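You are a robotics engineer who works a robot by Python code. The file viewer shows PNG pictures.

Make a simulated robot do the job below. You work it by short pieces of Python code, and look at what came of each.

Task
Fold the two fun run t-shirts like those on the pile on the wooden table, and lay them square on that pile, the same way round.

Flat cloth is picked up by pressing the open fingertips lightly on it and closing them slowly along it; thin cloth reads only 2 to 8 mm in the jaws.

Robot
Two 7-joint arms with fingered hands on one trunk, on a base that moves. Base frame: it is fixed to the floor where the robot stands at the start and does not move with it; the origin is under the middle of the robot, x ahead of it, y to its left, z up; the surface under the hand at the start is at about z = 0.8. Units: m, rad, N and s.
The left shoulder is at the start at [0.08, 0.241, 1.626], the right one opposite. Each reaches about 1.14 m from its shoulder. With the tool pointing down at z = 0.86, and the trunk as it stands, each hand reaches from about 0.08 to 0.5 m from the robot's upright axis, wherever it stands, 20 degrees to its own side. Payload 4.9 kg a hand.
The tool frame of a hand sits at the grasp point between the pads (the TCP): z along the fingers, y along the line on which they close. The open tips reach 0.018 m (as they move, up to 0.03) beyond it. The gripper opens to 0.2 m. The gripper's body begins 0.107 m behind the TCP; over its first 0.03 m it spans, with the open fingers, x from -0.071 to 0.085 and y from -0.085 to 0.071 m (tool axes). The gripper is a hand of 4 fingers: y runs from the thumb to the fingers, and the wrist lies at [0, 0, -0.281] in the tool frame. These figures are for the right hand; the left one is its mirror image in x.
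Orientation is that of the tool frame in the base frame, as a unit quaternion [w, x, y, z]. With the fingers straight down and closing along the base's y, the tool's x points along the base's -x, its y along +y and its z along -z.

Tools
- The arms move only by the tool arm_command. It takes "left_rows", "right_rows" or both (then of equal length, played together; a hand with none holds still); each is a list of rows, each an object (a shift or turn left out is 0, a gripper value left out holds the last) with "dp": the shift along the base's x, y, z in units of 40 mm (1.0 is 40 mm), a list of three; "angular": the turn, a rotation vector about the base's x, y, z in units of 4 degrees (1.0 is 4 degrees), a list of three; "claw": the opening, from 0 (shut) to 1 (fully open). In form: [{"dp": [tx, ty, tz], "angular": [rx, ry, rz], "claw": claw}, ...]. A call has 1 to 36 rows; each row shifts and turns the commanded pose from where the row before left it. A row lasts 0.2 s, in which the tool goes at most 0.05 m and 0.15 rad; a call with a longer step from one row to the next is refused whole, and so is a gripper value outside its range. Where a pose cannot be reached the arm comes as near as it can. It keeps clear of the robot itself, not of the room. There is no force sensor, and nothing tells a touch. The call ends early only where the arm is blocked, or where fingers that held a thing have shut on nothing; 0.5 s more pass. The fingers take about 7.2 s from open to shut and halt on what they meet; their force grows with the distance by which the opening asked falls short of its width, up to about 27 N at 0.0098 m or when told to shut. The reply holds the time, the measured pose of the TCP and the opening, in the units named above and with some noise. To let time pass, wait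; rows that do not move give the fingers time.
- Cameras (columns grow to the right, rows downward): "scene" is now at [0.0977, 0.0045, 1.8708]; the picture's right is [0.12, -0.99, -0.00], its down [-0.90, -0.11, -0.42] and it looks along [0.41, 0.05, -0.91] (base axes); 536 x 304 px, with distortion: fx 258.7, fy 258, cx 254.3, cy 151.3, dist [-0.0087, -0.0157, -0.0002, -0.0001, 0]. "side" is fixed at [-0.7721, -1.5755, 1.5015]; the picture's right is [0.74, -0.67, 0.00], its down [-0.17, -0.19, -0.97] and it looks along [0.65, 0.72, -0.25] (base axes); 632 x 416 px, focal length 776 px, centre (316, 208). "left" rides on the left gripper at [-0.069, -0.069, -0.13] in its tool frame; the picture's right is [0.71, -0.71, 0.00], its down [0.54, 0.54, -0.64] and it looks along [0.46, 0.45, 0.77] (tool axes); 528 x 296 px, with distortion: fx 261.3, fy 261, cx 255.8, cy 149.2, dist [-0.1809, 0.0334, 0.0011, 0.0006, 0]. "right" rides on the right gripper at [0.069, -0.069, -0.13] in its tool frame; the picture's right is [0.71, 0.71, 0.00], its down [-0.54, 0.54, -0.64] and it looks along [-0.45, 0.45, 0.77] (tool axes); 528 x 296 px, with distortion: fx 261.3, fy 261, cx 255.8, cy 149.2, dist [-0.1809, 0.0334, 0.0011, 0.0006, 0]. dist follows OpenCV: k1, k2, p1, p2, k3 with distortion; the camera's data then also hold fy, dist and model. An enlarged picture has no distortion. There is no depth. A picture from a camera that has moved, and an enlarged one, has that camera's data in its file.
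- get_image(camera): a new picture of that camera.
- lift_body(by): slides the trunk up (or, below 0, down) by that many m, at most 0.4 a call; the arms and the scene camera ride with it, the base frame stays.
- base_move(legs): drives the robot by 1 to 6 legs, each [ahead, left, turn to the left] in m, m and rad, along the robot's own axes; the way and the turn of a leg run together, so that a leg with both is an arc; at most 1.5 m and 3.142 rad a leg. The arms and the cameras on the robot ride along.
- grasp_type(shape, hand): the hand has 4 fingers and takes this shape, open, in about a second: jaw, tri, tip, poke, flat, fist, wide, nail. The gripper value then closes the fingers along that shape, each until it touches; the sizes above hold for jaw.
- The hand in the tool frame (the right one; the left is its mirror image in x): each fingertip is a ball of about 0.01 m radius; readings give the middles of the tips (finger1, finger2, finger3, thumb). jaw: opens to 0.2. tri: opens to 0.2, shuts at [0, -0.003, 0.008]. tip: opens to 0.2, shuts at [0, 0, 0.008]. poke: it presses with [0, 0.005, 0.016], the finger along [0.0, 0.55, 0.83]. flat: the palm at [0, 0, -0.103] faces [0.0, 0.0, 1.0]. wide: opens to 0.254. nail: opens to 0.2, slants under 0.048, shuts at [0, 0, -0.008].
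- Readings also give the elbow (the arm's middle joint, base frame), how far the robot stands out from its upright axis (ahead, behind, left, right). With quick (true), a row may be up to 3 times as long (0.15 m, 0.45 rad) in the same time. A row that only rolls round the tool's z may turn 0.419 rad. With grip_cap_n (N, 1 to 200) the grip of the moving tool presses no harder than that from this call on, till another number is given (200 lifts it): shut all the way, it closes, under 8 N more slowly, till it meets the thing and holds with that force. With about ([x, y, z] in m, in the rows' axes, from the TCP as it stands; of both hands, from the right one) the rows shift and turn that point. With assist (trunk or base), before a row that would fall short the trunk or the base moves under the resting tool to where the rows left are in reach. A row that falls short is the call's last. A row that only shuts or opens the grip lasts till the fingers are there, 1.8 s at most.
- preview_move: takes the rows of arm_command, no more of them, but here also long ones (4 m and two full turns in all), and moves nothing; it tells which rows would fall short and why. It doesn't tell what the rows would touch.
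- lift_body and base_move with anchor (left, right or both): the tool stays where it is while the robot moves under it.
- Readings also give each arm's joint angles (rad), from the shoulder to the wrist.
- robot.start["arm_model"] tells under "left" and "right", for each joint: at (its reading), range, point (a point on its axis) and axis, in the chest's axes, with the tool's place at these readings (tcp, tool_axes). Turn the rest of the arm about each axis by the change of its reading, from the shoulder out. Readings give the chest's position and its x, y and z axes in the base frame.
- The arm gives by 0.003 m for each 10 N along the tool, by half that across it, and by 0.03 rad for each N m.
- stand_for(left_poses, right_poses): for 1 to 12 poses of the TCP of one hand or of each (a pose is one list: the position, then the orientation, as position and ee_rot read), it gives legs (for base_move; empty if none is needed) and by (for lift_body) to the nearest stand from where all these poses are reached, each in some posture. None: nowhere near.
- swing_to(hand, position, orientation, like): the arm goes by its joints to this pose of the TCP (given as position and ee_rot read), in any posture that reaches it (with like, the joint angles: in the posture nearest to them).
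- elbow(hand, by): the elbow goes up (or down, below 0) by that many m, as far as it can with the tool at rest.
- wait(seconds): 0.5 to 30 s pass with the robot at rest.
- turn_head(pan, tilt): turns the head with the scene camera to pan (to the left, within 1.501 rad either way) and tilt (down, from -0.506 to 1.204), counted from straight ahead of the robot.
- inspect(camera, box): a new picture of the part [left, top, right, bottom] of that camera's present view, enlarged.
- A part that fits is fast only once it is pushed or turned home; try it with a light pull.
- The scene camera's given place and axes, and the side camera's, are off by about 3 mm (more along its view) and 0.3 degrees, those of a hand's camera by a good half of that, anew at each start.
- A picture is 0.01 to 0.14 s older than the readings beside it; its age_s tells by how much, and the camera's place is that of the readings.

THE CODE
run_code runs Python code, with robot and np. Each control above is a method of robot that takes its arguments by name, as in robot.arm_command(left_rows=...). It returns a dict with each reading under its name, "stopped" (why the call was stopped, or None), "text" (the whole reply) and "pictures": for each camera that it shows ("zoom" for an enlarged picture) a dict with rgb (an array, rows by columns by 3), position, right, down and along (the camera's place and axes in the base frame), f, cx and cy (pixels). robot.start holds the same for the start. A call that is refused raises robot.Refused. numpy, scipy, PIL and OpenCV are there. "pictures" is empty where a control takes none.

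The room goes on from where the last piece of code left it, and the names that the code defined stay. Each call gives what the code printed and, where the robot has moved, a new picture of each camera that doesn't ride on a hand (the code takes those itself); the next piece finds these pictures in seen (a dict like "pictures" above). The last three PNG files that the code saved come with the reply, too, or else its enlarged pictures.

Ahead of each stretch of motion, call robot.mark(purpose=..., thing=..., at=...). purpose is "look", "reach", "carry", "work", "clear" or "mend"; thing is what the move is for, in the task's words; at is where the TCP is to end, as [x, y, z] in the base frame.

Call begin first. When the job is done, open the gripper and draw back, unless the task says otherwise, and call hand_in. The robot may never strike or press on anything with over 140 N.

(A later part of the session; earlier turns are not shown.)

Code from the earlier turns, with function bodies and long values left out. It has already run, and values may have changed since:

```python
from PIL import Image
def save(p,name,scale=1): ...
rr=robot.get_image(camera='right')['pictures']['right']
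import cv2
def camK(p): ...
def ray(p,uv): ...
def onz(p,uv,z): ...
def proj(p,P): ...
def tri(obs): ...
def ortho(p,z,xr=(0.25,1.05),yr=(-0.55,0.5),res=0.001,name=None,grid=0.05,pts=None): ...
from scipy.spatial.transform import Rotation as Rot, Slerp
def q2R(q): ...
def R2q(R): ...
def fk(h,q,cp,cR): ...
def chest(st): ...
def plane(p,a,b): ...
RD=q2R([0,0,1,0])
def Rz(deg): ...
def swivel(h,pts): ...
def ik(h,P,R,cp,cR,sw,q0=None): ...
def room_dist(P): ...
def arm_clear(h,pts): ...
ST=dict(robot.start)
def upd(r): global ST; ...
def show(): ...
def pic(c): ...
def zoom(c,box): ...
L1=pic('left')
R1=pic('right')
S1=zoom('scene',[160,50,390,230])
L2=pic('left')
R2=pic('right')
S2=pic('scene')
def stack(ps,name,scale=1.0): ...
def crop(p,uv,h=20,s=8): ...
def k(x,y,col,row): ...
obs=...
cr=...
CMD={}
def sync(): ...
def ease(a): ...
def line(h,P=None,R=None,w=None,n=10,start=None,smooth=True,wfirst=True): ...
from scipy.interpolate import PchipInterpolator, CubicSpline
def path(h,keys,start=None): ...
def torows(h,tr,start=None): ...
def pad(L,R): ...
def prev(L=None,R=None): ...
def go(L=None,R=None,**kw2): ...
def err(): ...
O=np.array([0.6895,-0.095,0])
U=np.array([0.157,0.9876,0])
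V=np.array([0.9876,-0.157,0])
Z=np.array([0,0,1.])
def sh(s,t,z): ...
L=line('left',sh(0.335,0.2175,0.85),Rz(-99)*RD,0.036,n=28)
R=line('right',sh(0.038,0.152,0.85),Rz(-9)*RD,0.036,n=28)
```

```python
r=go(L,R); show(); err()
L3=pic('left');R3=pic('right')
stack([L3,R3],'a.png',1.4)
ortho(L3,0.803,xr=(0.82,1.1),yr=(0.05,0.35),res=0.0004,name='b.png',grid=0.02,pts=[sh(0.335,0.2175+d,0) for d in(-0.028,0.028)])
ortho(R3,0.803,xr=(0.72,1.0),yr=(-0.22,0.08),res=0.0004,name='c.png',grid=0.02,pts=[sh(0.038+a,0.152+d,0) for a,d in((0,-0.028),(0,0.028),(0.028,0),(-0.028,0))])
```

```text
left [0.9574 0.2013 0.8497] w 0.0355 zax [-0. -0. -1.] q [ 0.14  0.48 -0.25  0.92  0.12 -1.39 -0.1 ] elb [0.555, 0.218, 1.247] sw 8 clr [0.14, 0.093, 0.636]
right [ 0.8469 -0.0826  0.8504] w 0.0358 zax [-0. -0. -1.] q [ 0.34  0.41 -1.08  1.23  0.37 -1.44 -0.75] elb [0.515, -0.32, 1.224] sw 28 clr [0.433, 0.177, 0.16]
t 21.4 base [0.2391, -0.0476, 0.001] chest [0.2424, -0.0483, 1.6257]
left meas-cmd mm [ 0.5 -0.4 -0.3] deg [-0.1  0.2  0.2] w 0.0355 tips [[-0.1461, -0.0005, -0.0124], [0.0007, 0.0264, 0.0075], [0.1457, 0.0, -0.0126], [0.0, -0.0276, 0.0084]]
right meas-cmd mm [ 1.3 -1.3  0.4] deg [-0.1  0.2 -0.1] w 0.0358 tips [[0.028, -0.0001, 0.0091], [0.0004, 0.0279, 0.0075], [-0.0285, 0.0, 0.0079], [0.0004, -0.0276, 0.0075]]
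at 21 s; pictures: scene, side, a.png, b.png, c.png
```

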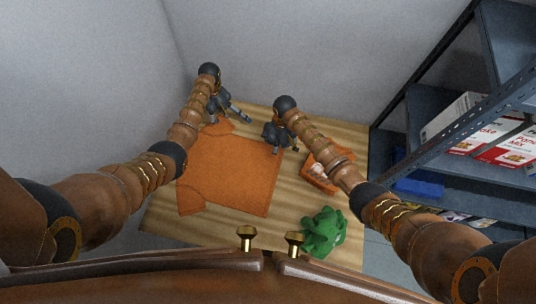

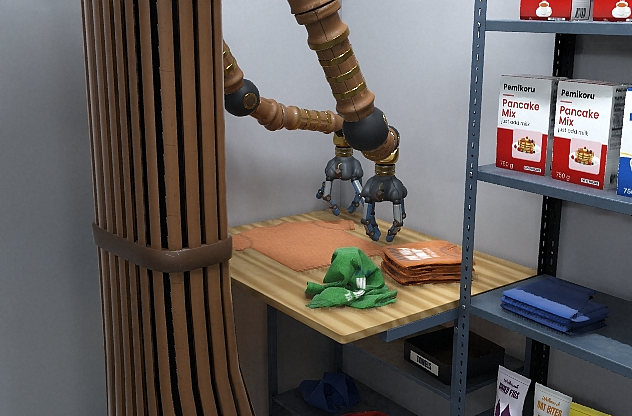

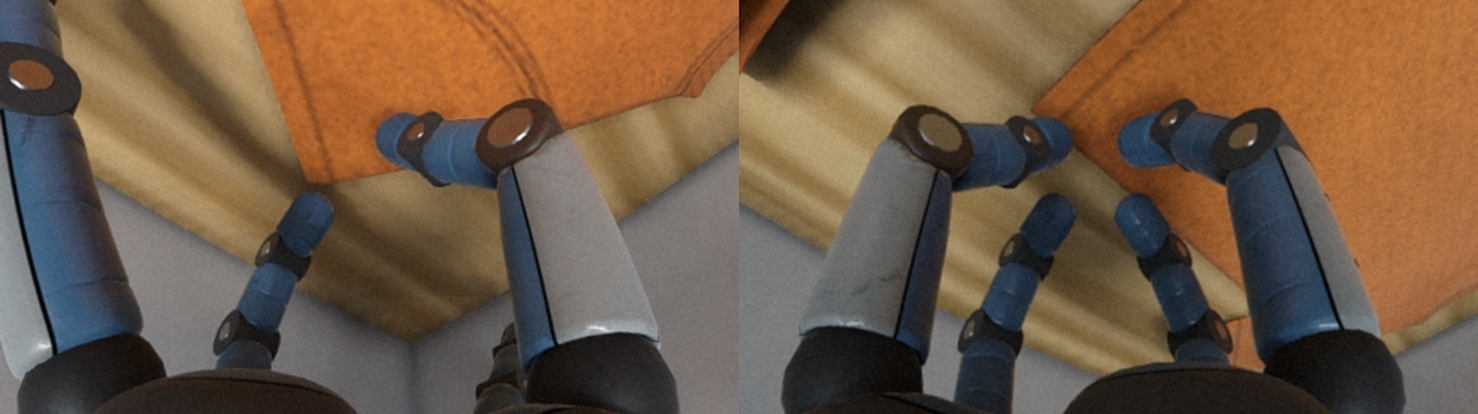

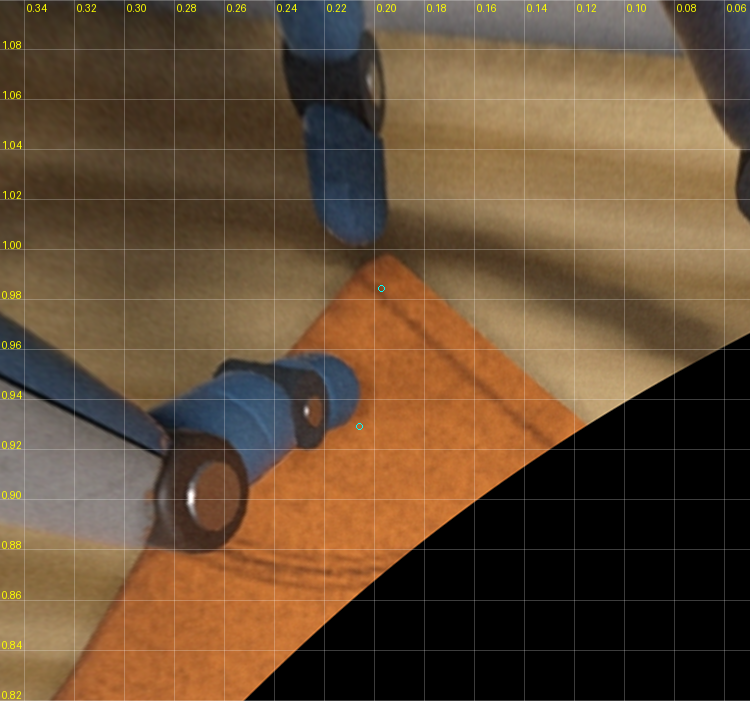

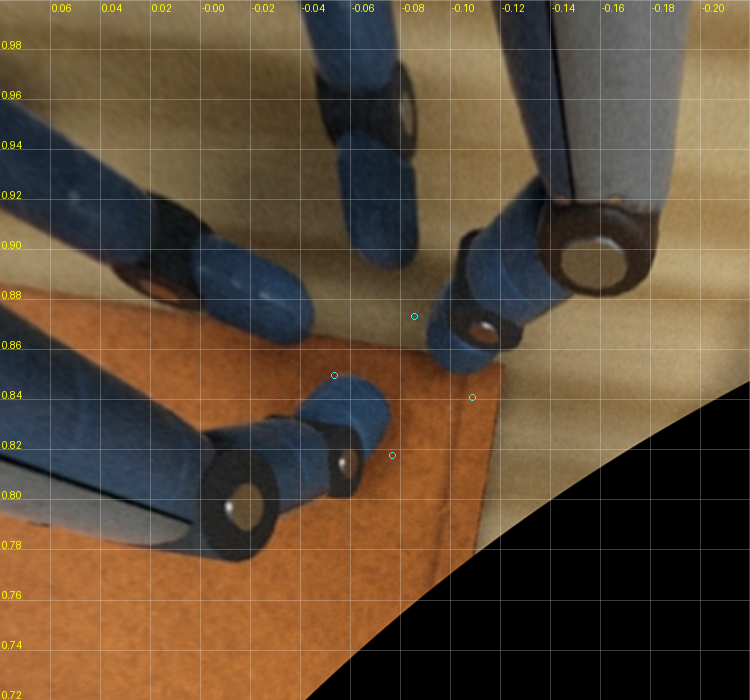

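```python
print(robot.get_image(camera='left').keys())
def dz(h,d): return CMD[h][0]+np.array([0,0,d])
def toz(h,z): p=CMD[h][0].copy(); p[2]=z; return p
r=go(line('left',toz('left',0.8205),n=5),line('right',toz('right',0.8205),n=5)); err()
L4=pic('left');R4=pic('right')
stack([L4,R4],'a.png',1.4)
```

```text
dict_keys(['stopped', 'text', 'taken', 'pictures'])
left meas-cmd mm [ 0.9 -0.7  0.2] deg [-0.1  0.2  0.2] w 0.0355 tips [[-0.1461, -0.0005, -0.0124], [0.0007, 0.0264, 0.0075], [0.1457, 0.0, -0.0126], [0.0, -0.0276, 0.0084]]
right meas-cmd mm [ 1.1 -1.2  0.9] deg [-0.1  0.4 -0.1] w 0.0358 tips [[0.028, -0.0001, 0.0091], [0.0004, 0.0279, 0.0075], [-0.0285, 0.0, 0.0079], [-0.0004, -0.027, 0.0083]]
at 23 s; pictures: scene, side, a.png
```

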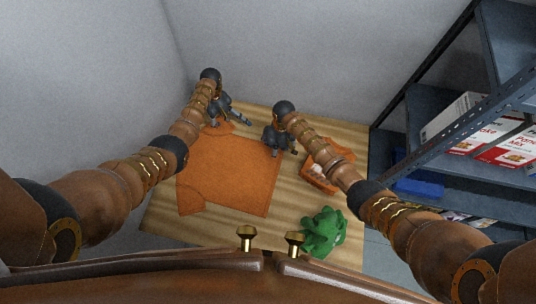

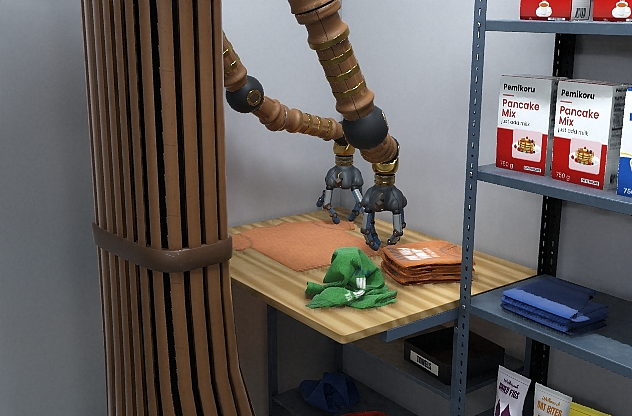

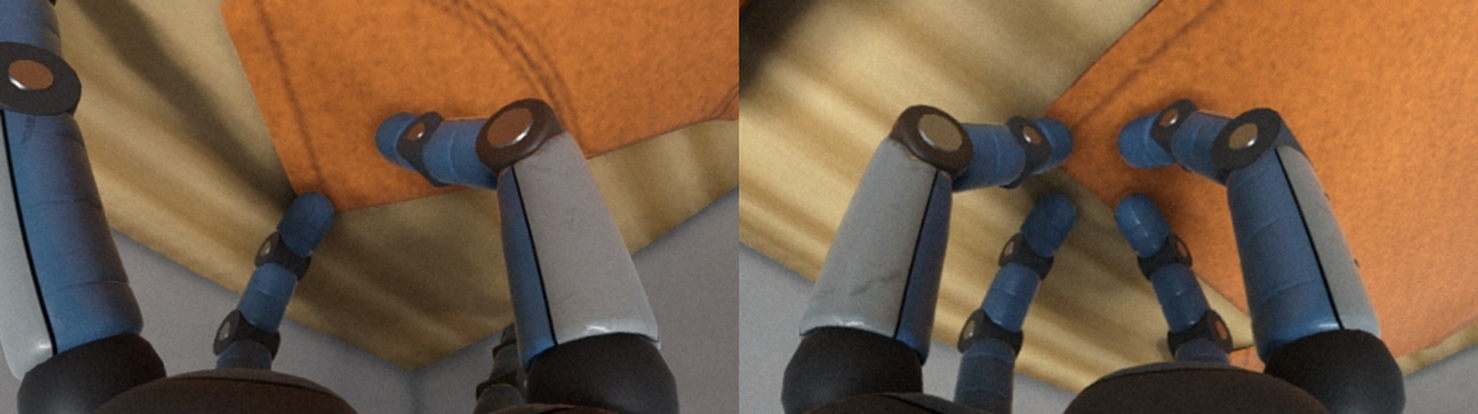

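```python
r=go(line('left',toz('left',0.818),n=2),line('right',toz('right',0.818),n=2)); err()
L5=pic('left');R5=pic('right')
stack([zoom('left',[160,40,360,190]),zoom('right',[160,40,360,190])],'a.png',1.4)
```

```text
left meas-cmd mm [ 1.  -0.4  1.7] deg [-0.1  0.2  0.2] w 0.0358 tips [[-0.1461, -0.0005, -0.0124], [0.0007, 0.0264, 0.0075], [0.1457, 0.0, -0.0126], [-0.0001, -0.0268, 0.007]]
right meas-cmd mm [ 1.3 -0.9  2.5] deg [-0.2  0.4 -0.1] w 0.0371 tips [[0.028, -0.0001, 0.0091], [0.0005, 0.0265, 0.0081], [-0.0285, 0.0, 0.0079], [0.0007, -0.0283, 0.0083]]
at 24 s; pictures: scene, side, a.png
```

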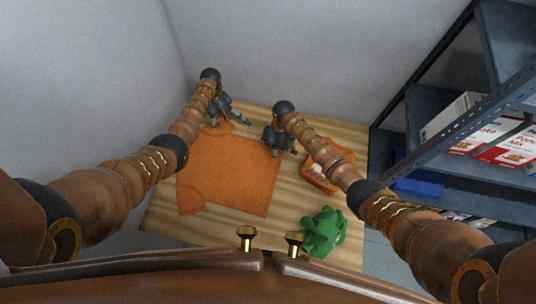

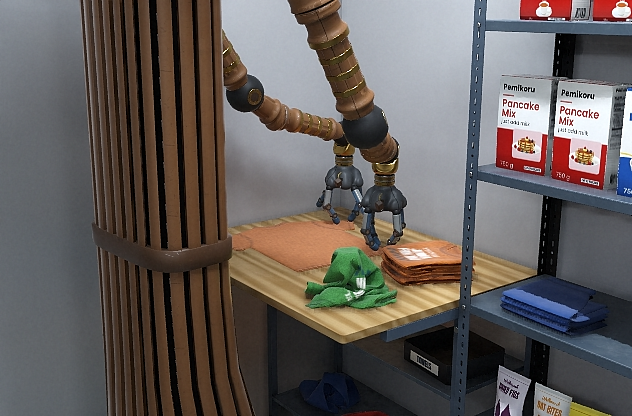

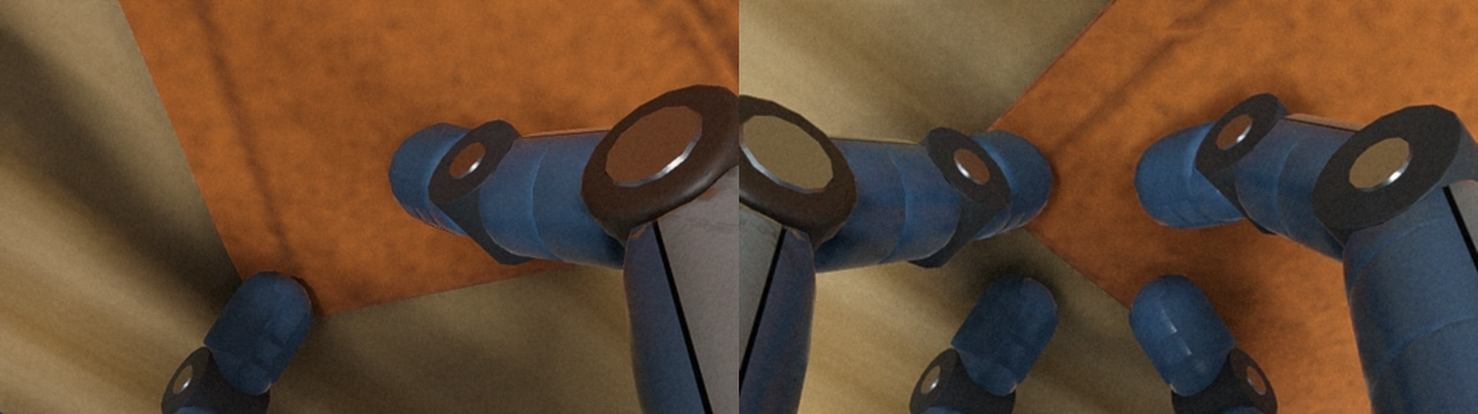

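```python
L=line('left',CMD['left'][0]-0.012*V,w=0,n=7,smooth=False); L+= [L[-1]]*2
R=line('right',CMD['right'][0]-0.008*V+0.008*U,w=0,n=7,smooth=False); R+=[R[-1]]*2
r=go(L,R); err()
stack([zoom('left',[130,20,400,200]),zoom('right',[130,20,400,200])],'a.png',1.4)
save(zoom('side',[300,190,420,260]),'b.png',1.4)
```

```text
left meas-cmd mm [ 2.1 -0.9  3.1] deg [-0.2  0.   0.2] w 0.0 tips [[-0.1422, 0.0003, -0.0096], [0.0003, 0.0095, 0.0087], [0.1423, 0.0003, -0.0093], [-0.0003, -0.0092, 0.009]]
right meas-cmd mm [ 3.  -1.7  5.8] deg [-0.1  0.1 -0.1] w 0.0 tips [[0.0098, 0.0005, 0.0106], [0.0019, 0.0089, 0.0086], [-0.008, -0.0006, 0.0125], [0.0003, -0.009, 0.0092]]
at 26 s; pictures: scene, side, a.png, b.png
```

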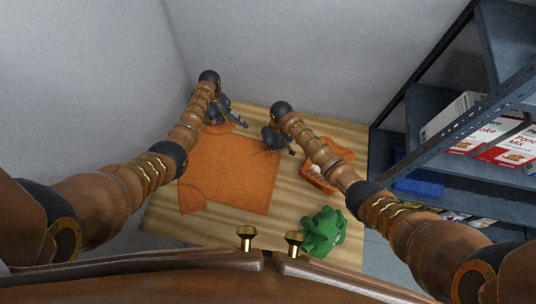

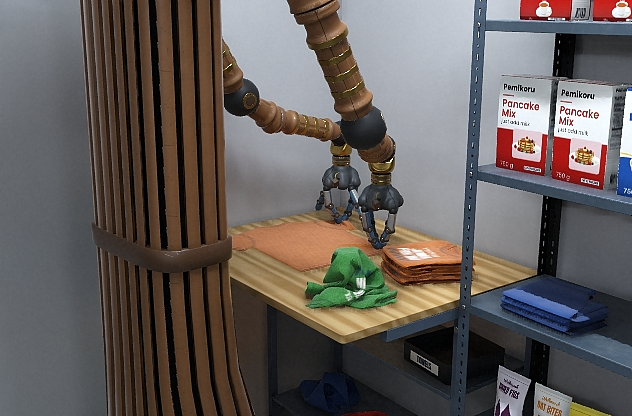

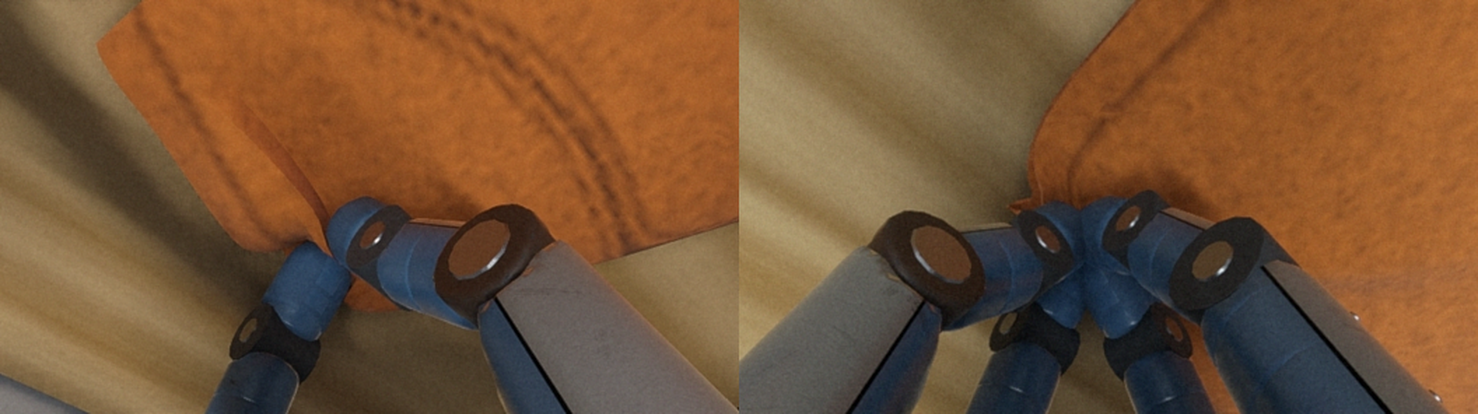

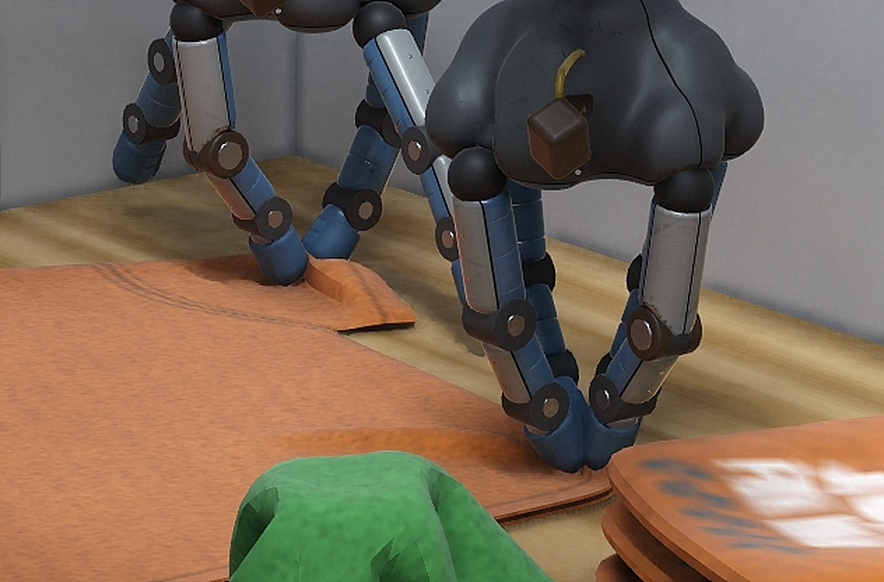

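```python
def st_of(P): d=np.array(P)-O; return d@U,d@V
def arc(h,P0,R0,tf,sgn,ths,kz=0.85,lean=35,dz_end=0.012,r=None,w=0,ds=0):
    s,t=st_of(P0); r0=abs(t-tf); r=r0 if r is None else r; out=[]
    for th in ths:
        a=np.radians(th); rr2=r0+(r-r0)*th/180
        P=sh(s+ds*th/180,tf+sgn*rr2*np.cos(a),0.821+kz*rr2*np.sin(a)+dz_end*th/180)
        ph=lean*ease(np.clip((th-60)/110,0,1))
        out.append([P,Rot.from_rotvec(-sgn*np.radians(ph)*U)*R0,w])
    return out
G1={h:list(CMD[h]) for h in CMD}
print(st_of(G1['left'][0]),st_of(G1['right'][0]))
robot.mark(purpose='work',thing='orange fun run t-shirt, fold far side in',at=list(sh(0.335,-0.04,0.835)))
ths=[3,9,17,26,35,43,48,50]
r=go(arc('left',G1['left'][0],G1['left'][1],0.083,1,ths),arc('right',G1['right'][0],G1['right'][1],0.083,1,ths)); err()
stack([pic('left'),pic('right')],'a.png',1.4)
save(zoom('side',[260,160,440,280]),'b.png',1.4)
```

```text
(np.float64(0.3350009246), np.float64(0.20550056717999995)) (np.float64(0.04600012696), np.float64(0.14400039744000004))
left meas-cmd mm [ 1.2 -0.5  0.1] deg [-0.1  0.2  0.2] w 0.0 tips [[-0.1149, 0.0, 0.0065], [0.0003, 0.0095, 0.0087], [0.1156, 0.0003, 0.0056], [-0.0003, -0.0092, 0.009]]
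right meas-cmd mm [ 1.  -1.   0.1] deg [-0.1  0.2 -0.1] w 0.0 tips [[0.0104, -0.0004, 0.0103], [0.0005, 0.0099, 0.008], [-0.0118, 0.0003, 0.0104], [0.0004, -0.0108, 0.0088]]
at 29 s; pictures: scene, side, a.png, b.png
```

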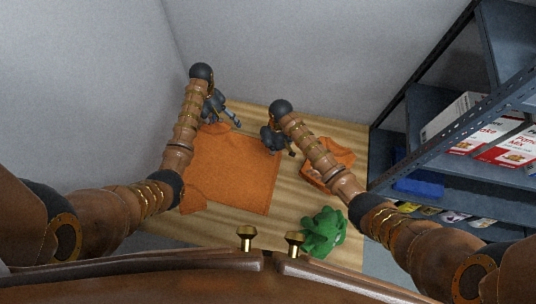

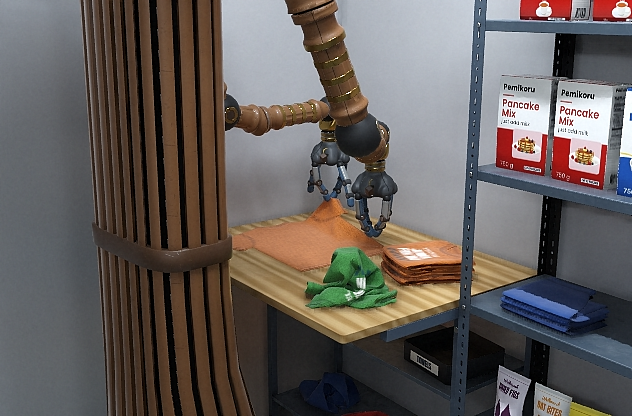

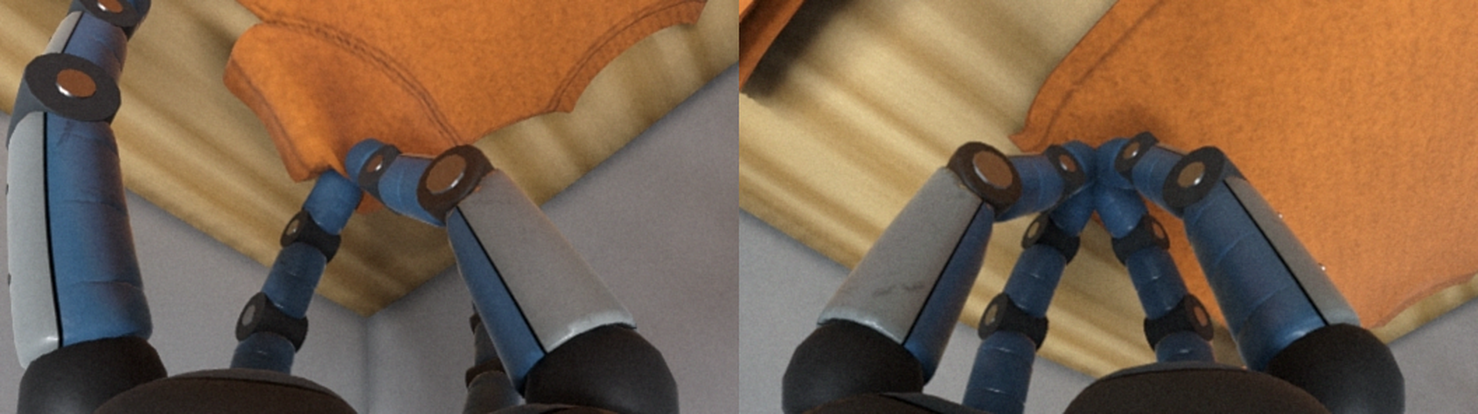

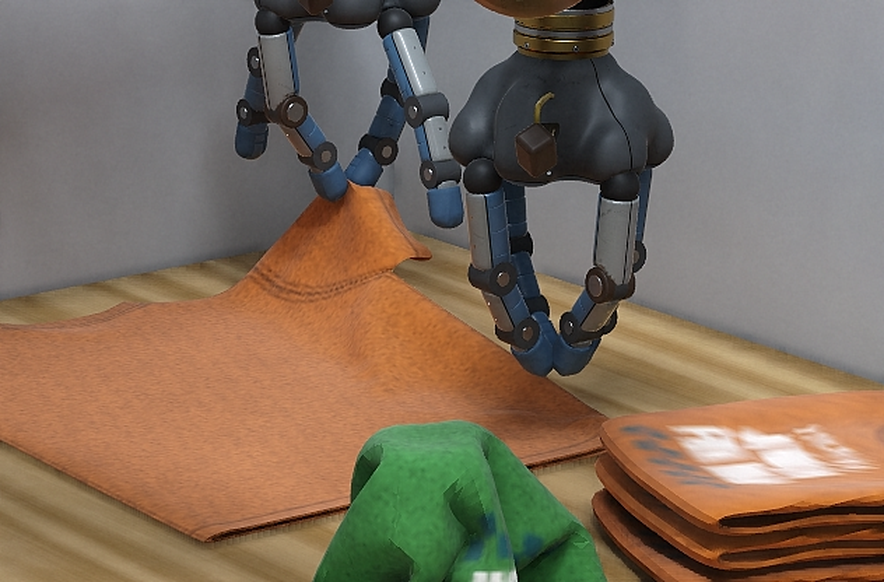

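```python
robot.mark(purpose='mend',thing='orange fun run t-shirt, far hem corner',at=list(sh(0.038,0.152,0.82)))
upd(robot.grasp_type(shape='tip',hand='right')); CMD['right'][2]=0.2; err()
R6=pic('right')
save(R6,'a.png',1.6)
ortho(R6,0.803,xr=(0.72,1.0),yr=(-0.22,0.08),res=0.0004,name='b.png',grid=0.02,pts=[sh(0,0.1655,0),sh(0.1,0.1655,0),sh(0,0.08,0)])
```

```text
left meas-cmd mm [ 1.2 -0.6  0.1] deg [-0.1  0.2  0.2] w 0.0 tips [[-0.1149, 0.0, 0.0065], [0.0003, 0.0095, 0.0087], [0.1156, 0.0003, 0.0056], [-0.0003, -0.0092, 0.009]]
right meas-cmd mm [ 1.1 -1.1  0.2] deg [-0.1  0.2 -0.1] w 0.191 tips [[0.1421, 0.0011, -0.0102], [-0.0015, 0.1074, 0.0104], [-0.1347, -0.0023, -0.0052], [-0.0006, -0.1065, 0.0095]]
at 30 s; pictures: scene, side, a.png, b.png
```

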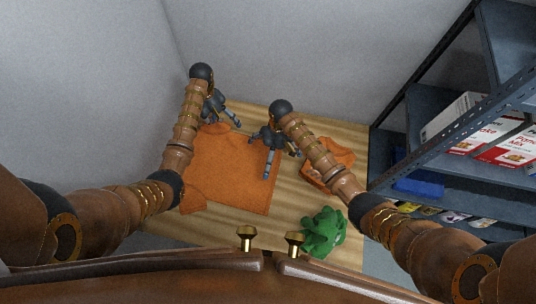

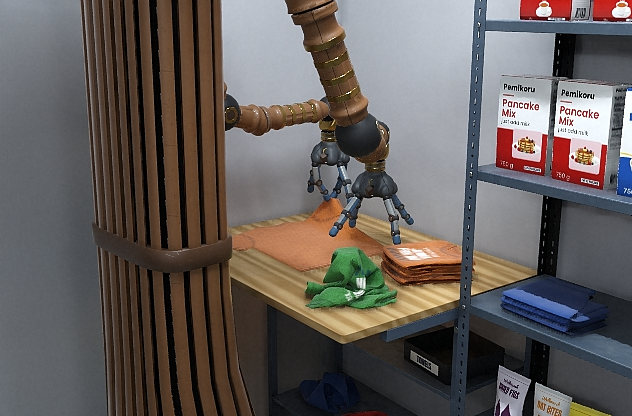

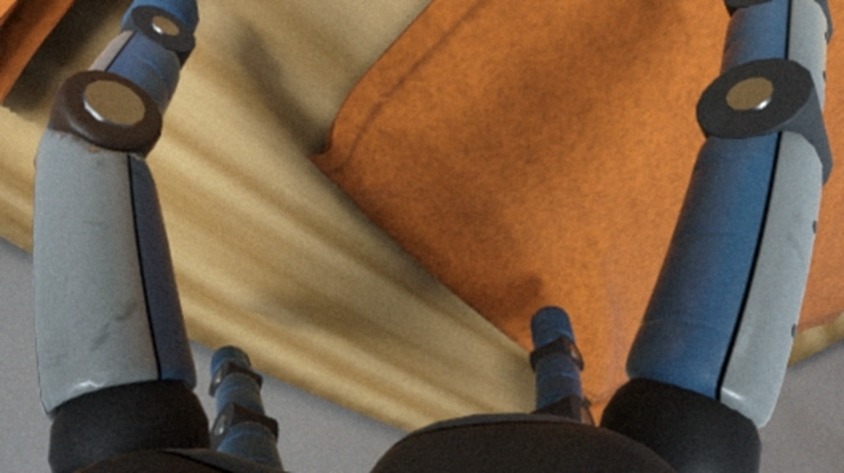

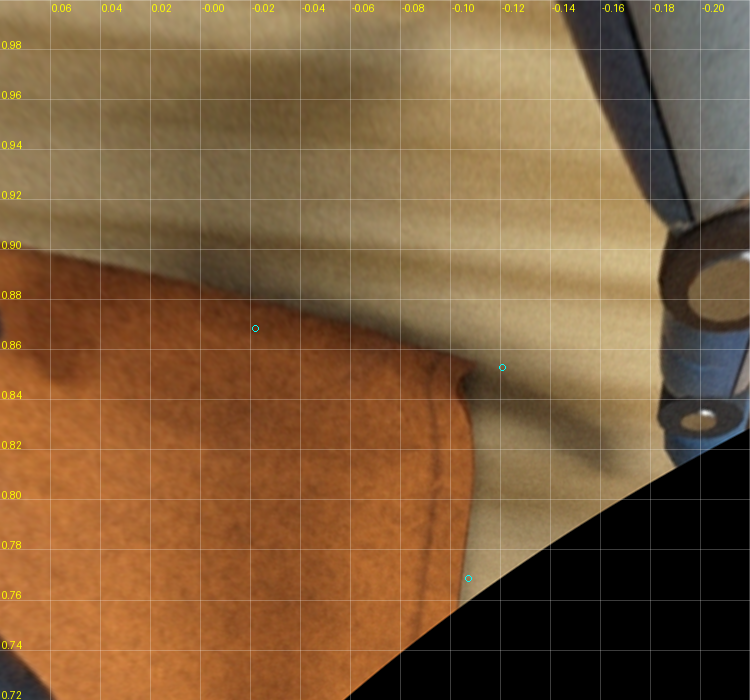

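```python
PR=np.array([0.851,-0.066,0.818])
R=path('right',[(22,PR+[0,0,0.03],None,0.04),(29,PR,None,0.04)])
R+=[R[-1]]
r=go(None,R); err()
R7=pic('right')
R=line('right',CMD['right'][0]+0.008*U,w=0,n=8,smooth=False); R+=[R[-1]]*2
r=go(None,R); err()
stack([R7,zoom('right',[130,20,400,200])],'a.png',1.4)
save(zoom('side',[300,190,420,260]),'b.png',1.4)
```

```text
left meas-cmd mm [ 1.  -0.1  0. ] deg [-0.1  0.2  0.2] w 0.0 tips [[-0.1149, 0.0, 0.0065], [0.0003, 0.0095, 0.0087], [0.1156, 0.0003, 0.0056], [-0.0003, -0.0092, 0.009]]
right meas-cmd mm [ 1.6 -0.6  2.6] deg [-0.2  0.2 -0.1] w 0.04 tips [[0.1451, -0.0001, -0.0123], [0.0, 0.0291, 0.0086], [-0.1453, 0.0002, -0.0119], [-0.0003, -0.0296, 0.009]]
left meas-cmd mm [ 0.8 -0.4  0.2] deg [-0.1  0.2  0.2] w 0.0 tips [[-0.1149, 0.0, 0.0065], [0.0003, 0.0095, 0.0087], [0.1156, 0.0003, 0.0056], [-0.0003, -0.0092, 0.009]]
right meas-cmd mm [ 2.6 -1.2  3.3] deg [-0.1  0.1 -0.1] w 0.0 tips [[0.1332, -0.0004, -0.0024], [0.0, 0.0092, 0.0079], [-0.1308, 0.0002, -0.002], [0.0003, -0.0097, 0.0079]]
at 42 s; pictures: scene, side, a.png, b.png
```

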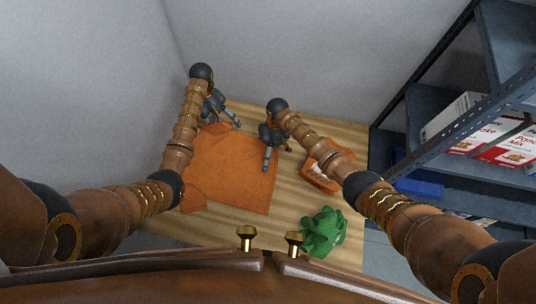

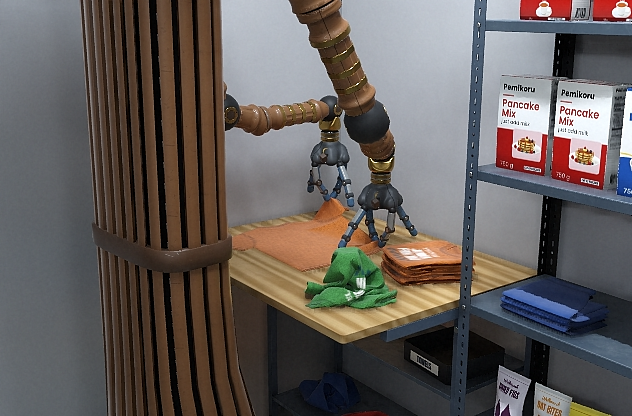

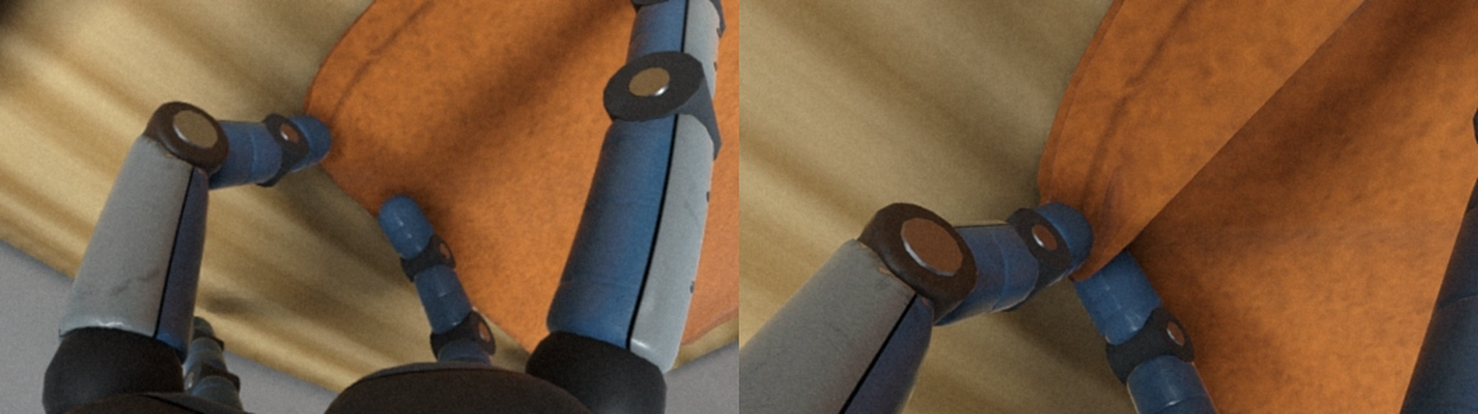

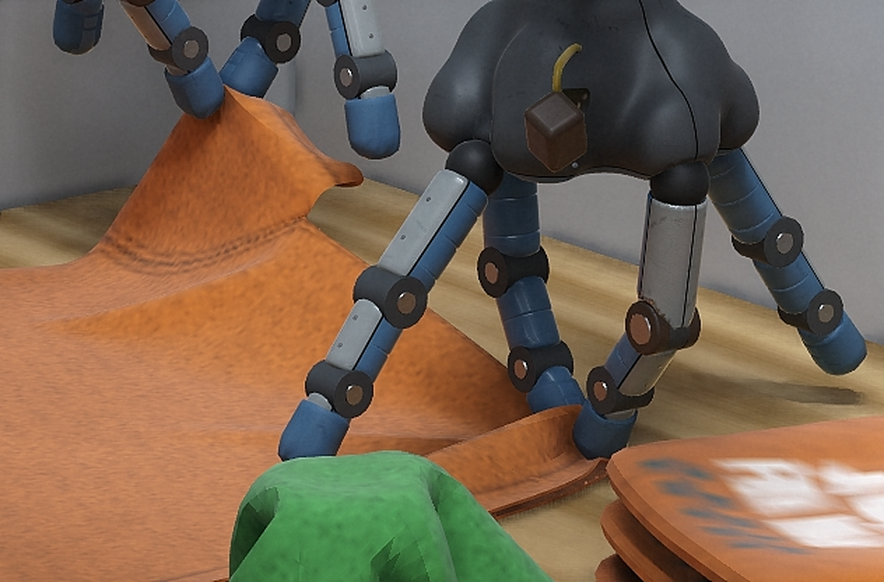

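```python
G1['right']=list(CMD['right']); print(st_of(G1['right'][0]))
robot.mark(purpose='work',thing='orange fun run t-shirt, fold far side in',at=list(sh(0.335,-0.04,0.835)))
thR=[3,10,19,29,40,51,62,73,84,95,105,113,118,120]
thL=[50,50,51,53,56,61,68,76,85,95,105,113,118,120]
r=go(arc('left',G1['left'][0],G1['left'][1],0.083,1,thL),arc('right',G1['right'][0],G1['right'][1],0.083,1,thR,lean=0,kz=0.9)); err()
stack([pic('left'),pic('right')],'a.png',1.4)
save(zoom('side',[240,160,420,280]),'b.png',1.4)
save(zoom('scene',[150,90,310,220]),'c.png',1.6)
```

```text
(np.float64(0.06199592208), np.float64(0.1549444))
left meas-cmd mm [ 1.  -0.1  0.9] deg [ 0.3 -0.1 -0. ] w 0.0 tips [[-0.1149, 0.0, 0.0065], [0.0003, 0.0095, 0.0087], [0.1156, 0.0003, 0.0056], [-0.0003, -0.0092, 0.009]]
right meas-cmd mm [ 1.4 -0.6  0.3] deg [ 0.   0.1 -0.1] w 0.0 tips [[0.1157, 0.0006, 0.0056], [0.0, 0.0092, 0.0079], [-0.1152, -0.001, 0.0061], [0.0006, -0.0107, 0.0082]]
at 45 s; pictures: scene, side, a.png, b.png, c.png
```

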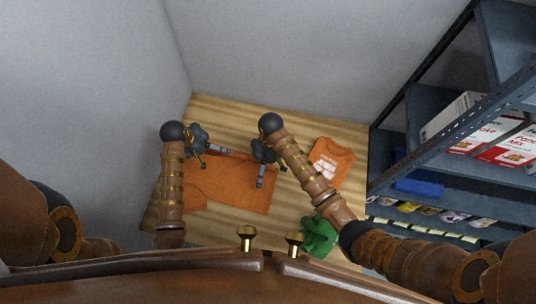

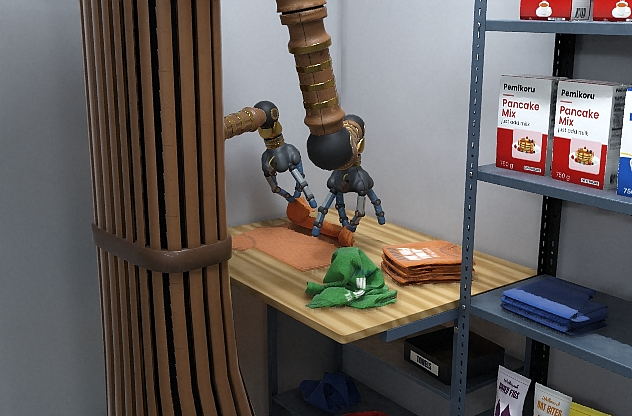

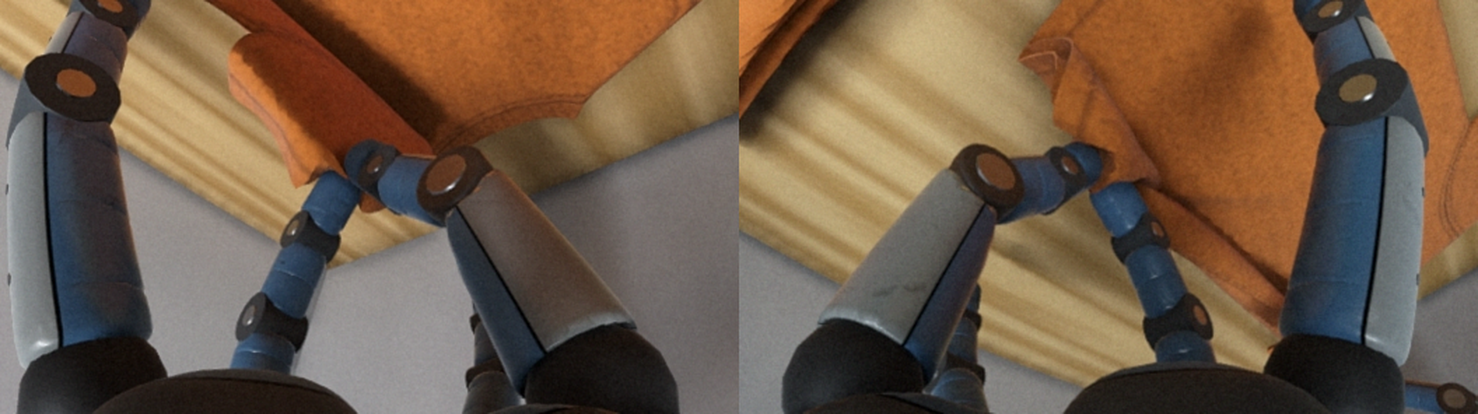

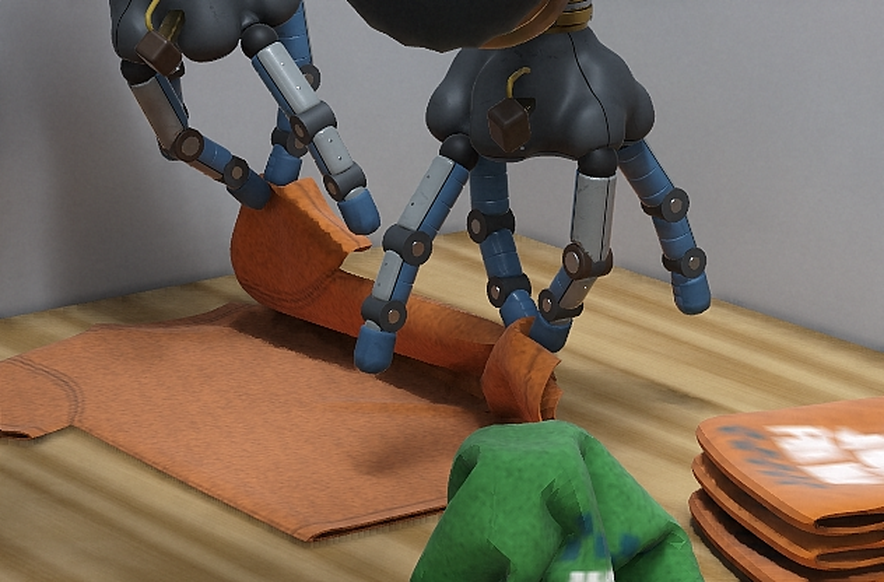

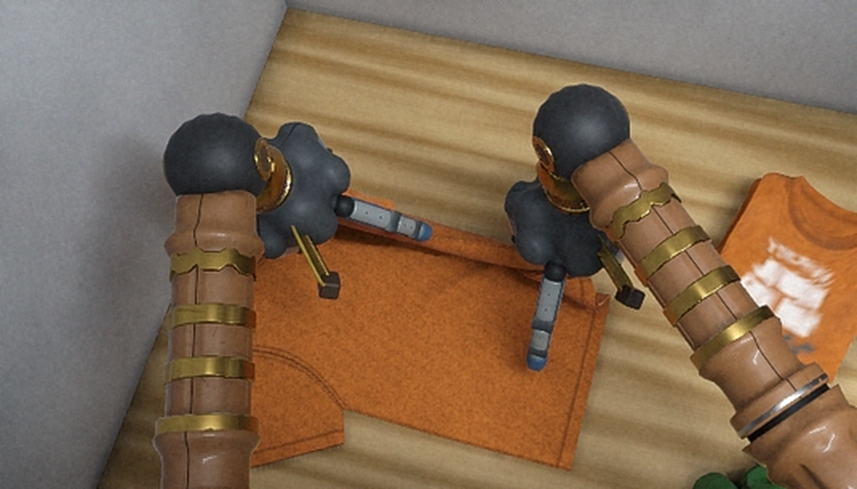

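```python
RL=Rot.from_rotvec(-np.radians(38)*U)*G1['left'][1]
L=path('left',[(5,sh(0.337,-0.005,0.878),Rot.from_rotvec(-np.radians(30)*U)*G1['left'][1],0),(10,sh(0.338,-0.022,0.838),RL,0)])
R=path('right',[(5,sh(0.056,0.030,0.858),None,0),(10,sh(0.05,0.022,0.837),None,0)])
r=go(L,R); err(); show()
Lp=pic('left');Rp=pic('right')
stack([Lp,Rp],'a.png',1.4)
save(zoom('side',[240,170,420,290]),'b.png',1.4)
def shirt_pts(): return [sh(s,t,0) for s in np.arange(0,0.46,0.05) for t in (-0.086,0,0.086)]
ortho(zoom('scene',[150,90,310,230]),0.806,xr=(0.45,1.0),yr=(-0.2,0.42),res=0.0007,name='c.png',pts=shirt_pts())
```

```text
left meas-cmd mm [-0.   0.1  0.2] deg [-0.  0. -0.] w 0.0 tips [[-0.1149, 0.0, 0.0065], [0.0003, 0.0095, 0.0087], [0.1156, 0.0003, 0.0056], [-0.0003, -0.0092, 0.009]]
right meas-cmd mm [ 1.3 -1.   0.6] deg [ 0.   0.1 -0.1] w 0.0 tips [[0.1157, 0.0006, 0.0056], [0.0, 0.0092, 0.0079], [-0.1152, -0.001, 0.0061], [0.0, -0.009, 0.0079]]
left [0.7208 0.2424 0.8382] w 0.0 zax [ 0.61 -0.1  -0.79] q [ 0.22 -0.42  0.05  1.74  0.41 -0.75 -0.64] elb [0.173, 0.162, 1.201] sw 2 clr [0.109, 0.505, 0.69]
right [ 0.7204 -0.0501  0.8376] w 0.0 zax [-0.  0. -1.] q [ 0.56  0.09 -1.18  1.49  0.08 -1.52 -0.79] elb [0.383, -0.286, 1.182] sw 7 clr [0.412, 0.307, 0.27]
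t 47.7 base [0.2391, -0.0476, 0.001] chest [0.2384, -0.048, 1.6258]
at 48 s; pictures: scene, side, a.png, b.png, c.png
```

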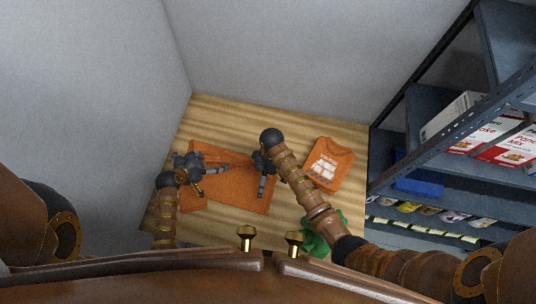

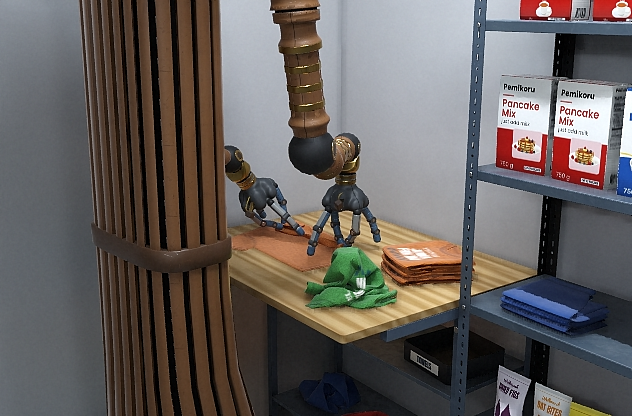

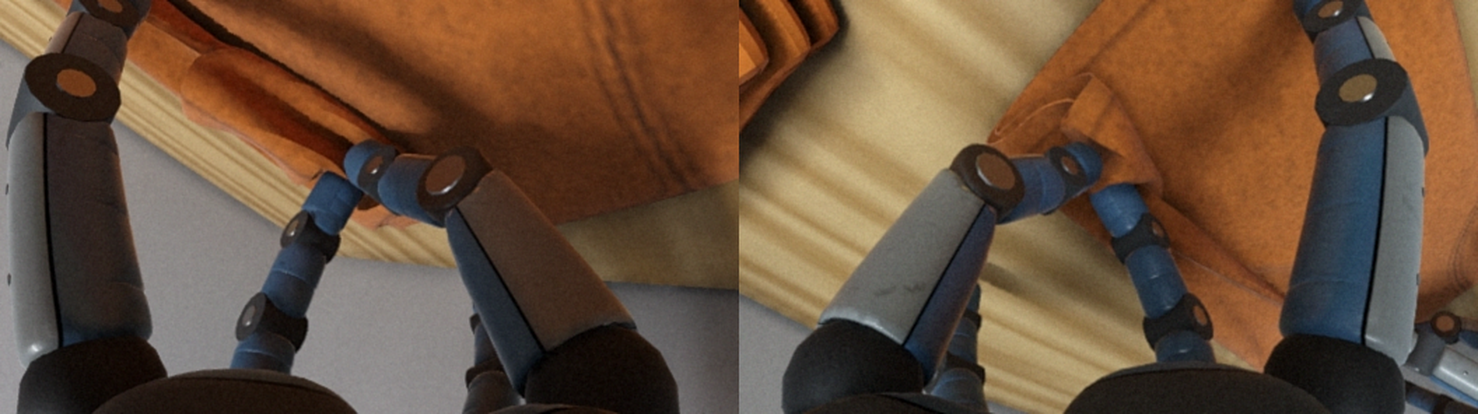

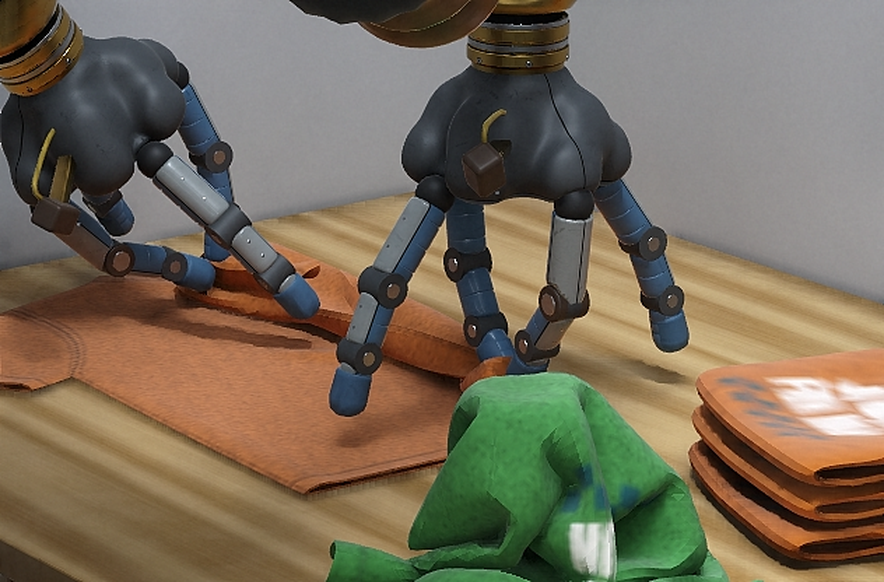

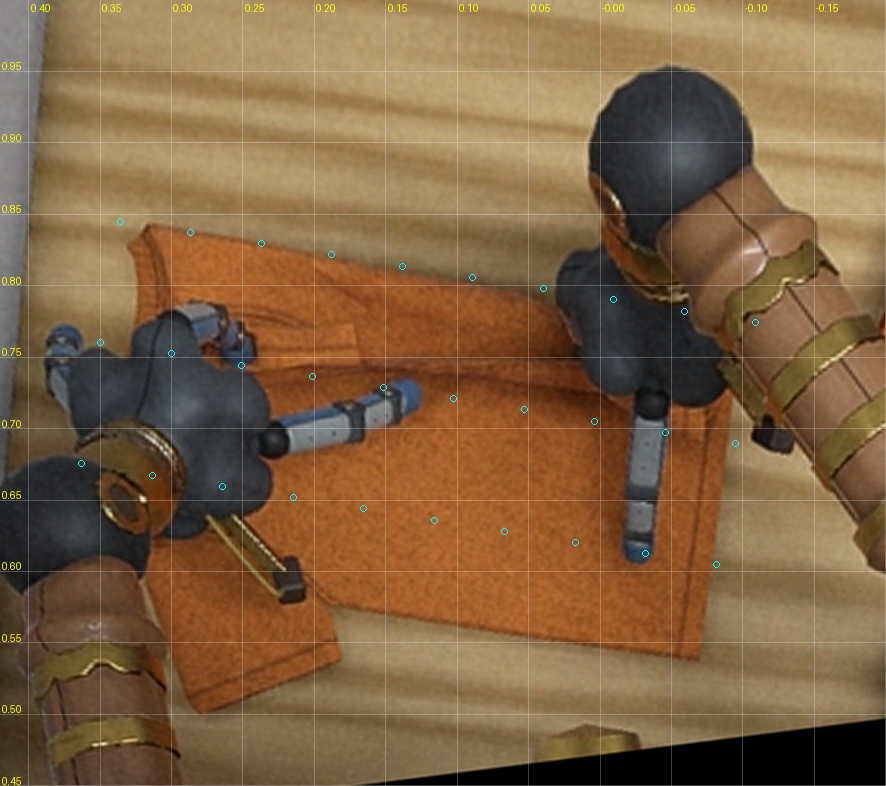

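```python
robot.mark(purpose='clear',thing='orange fun run t-shirt',at=list(sh(0.335,-0.12,0.93)))
L=path('left',[(8,CMD['left'][0]+[0,0,0.008],None,0.04),(14,sh(0.338,-0.07,0.88),None,0.04),(22,sh(0.335,-0.17,0.93),G1['left'][1],0.04)])
R=path('right',[(8,CMD['right'][0]+[0,0,0.002],None,0.04),(14,sh(0.05,0.0,0.88),None,0.04),(22,sh(0.04,-0.10,0.94),None,0.04)])
prev(L,R)
r=go(L,R); err(); show()
Lp=pic('left');Rp=pic('right')
stack([Lp,Rp],'a.png',1.4)
save(zoom('side',[230,190,410,290]),'b.png',1.6)
ortho(zoom('scene',[150,90,310,230]),0.806,xr=(0.45,1.0),yr=(-0.2,0.42),res=0.0007,name='c.png',pts=shirt_pts())
```

```text
every row is in reach
left fingertips at the last pose, as now bent (base frame): [[0.557, 0.149, 0.924], [0.584, 0.261, 0.921], [0.593, 0.376, 0.924], [0.566, 0.264, 0.921]]
right fingertips at the last pose, as now bent (base frame): [[0.485, -0.023, 0.934], [0.6, -0.031, 0.932], [0.712, -0.059, 0.934], [0.597, -0.05, 0.932]]
left meas-cmd mm [ 0.6 -0.1  0.4] deg [-0.1 -0.1 -0. ] w 0.0403 tips [[-0.1464, -0.0005, -0.0134], [-0.0001, 0.0311, 0.0079], [0.1456, 0.0003, -0.0126], [-0.0002, -0.0303, 0.008]]
right meas-cmd mm [ 1.3 -1.2  0.5] deg [-0.1  0.1 -0.1] w 0.0384 tips [[0.1464, -0.0005, -0.0128], [0.0002, 0.0297, 0.0081], [-0.1433, -0.0002, -0.0105], [-0.0001, -0.0288, 0.0079]]
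left [0.5748 0.2624 0.9304] w 0.0403 zax [ 0. -0. -1.] q [ 0.14 -0.43  0.08  2.12  0.04 -1.7  -0.37] elb [0.168, 0.174, 1.201] sw 3 clr [0.113, 0.481, 0.691]
right [ 0.5983 -0.041   0.9405] w 0.0384 zax [-0. -0. -1.] q [ 0.23 -0.27 -0.76  1.95 -0.19 -1.75 -0.93] elb [0.235, -0.241, 1.187] sw -15 clr [0.414, 0.43, 0.334]
t 54.8 base [0.2391, -0.0476, 0.001] chest [0.2374, -0.0477, 1.6254]
at 55 s; pictures: scene, side, a.png, b.png, c.png
```

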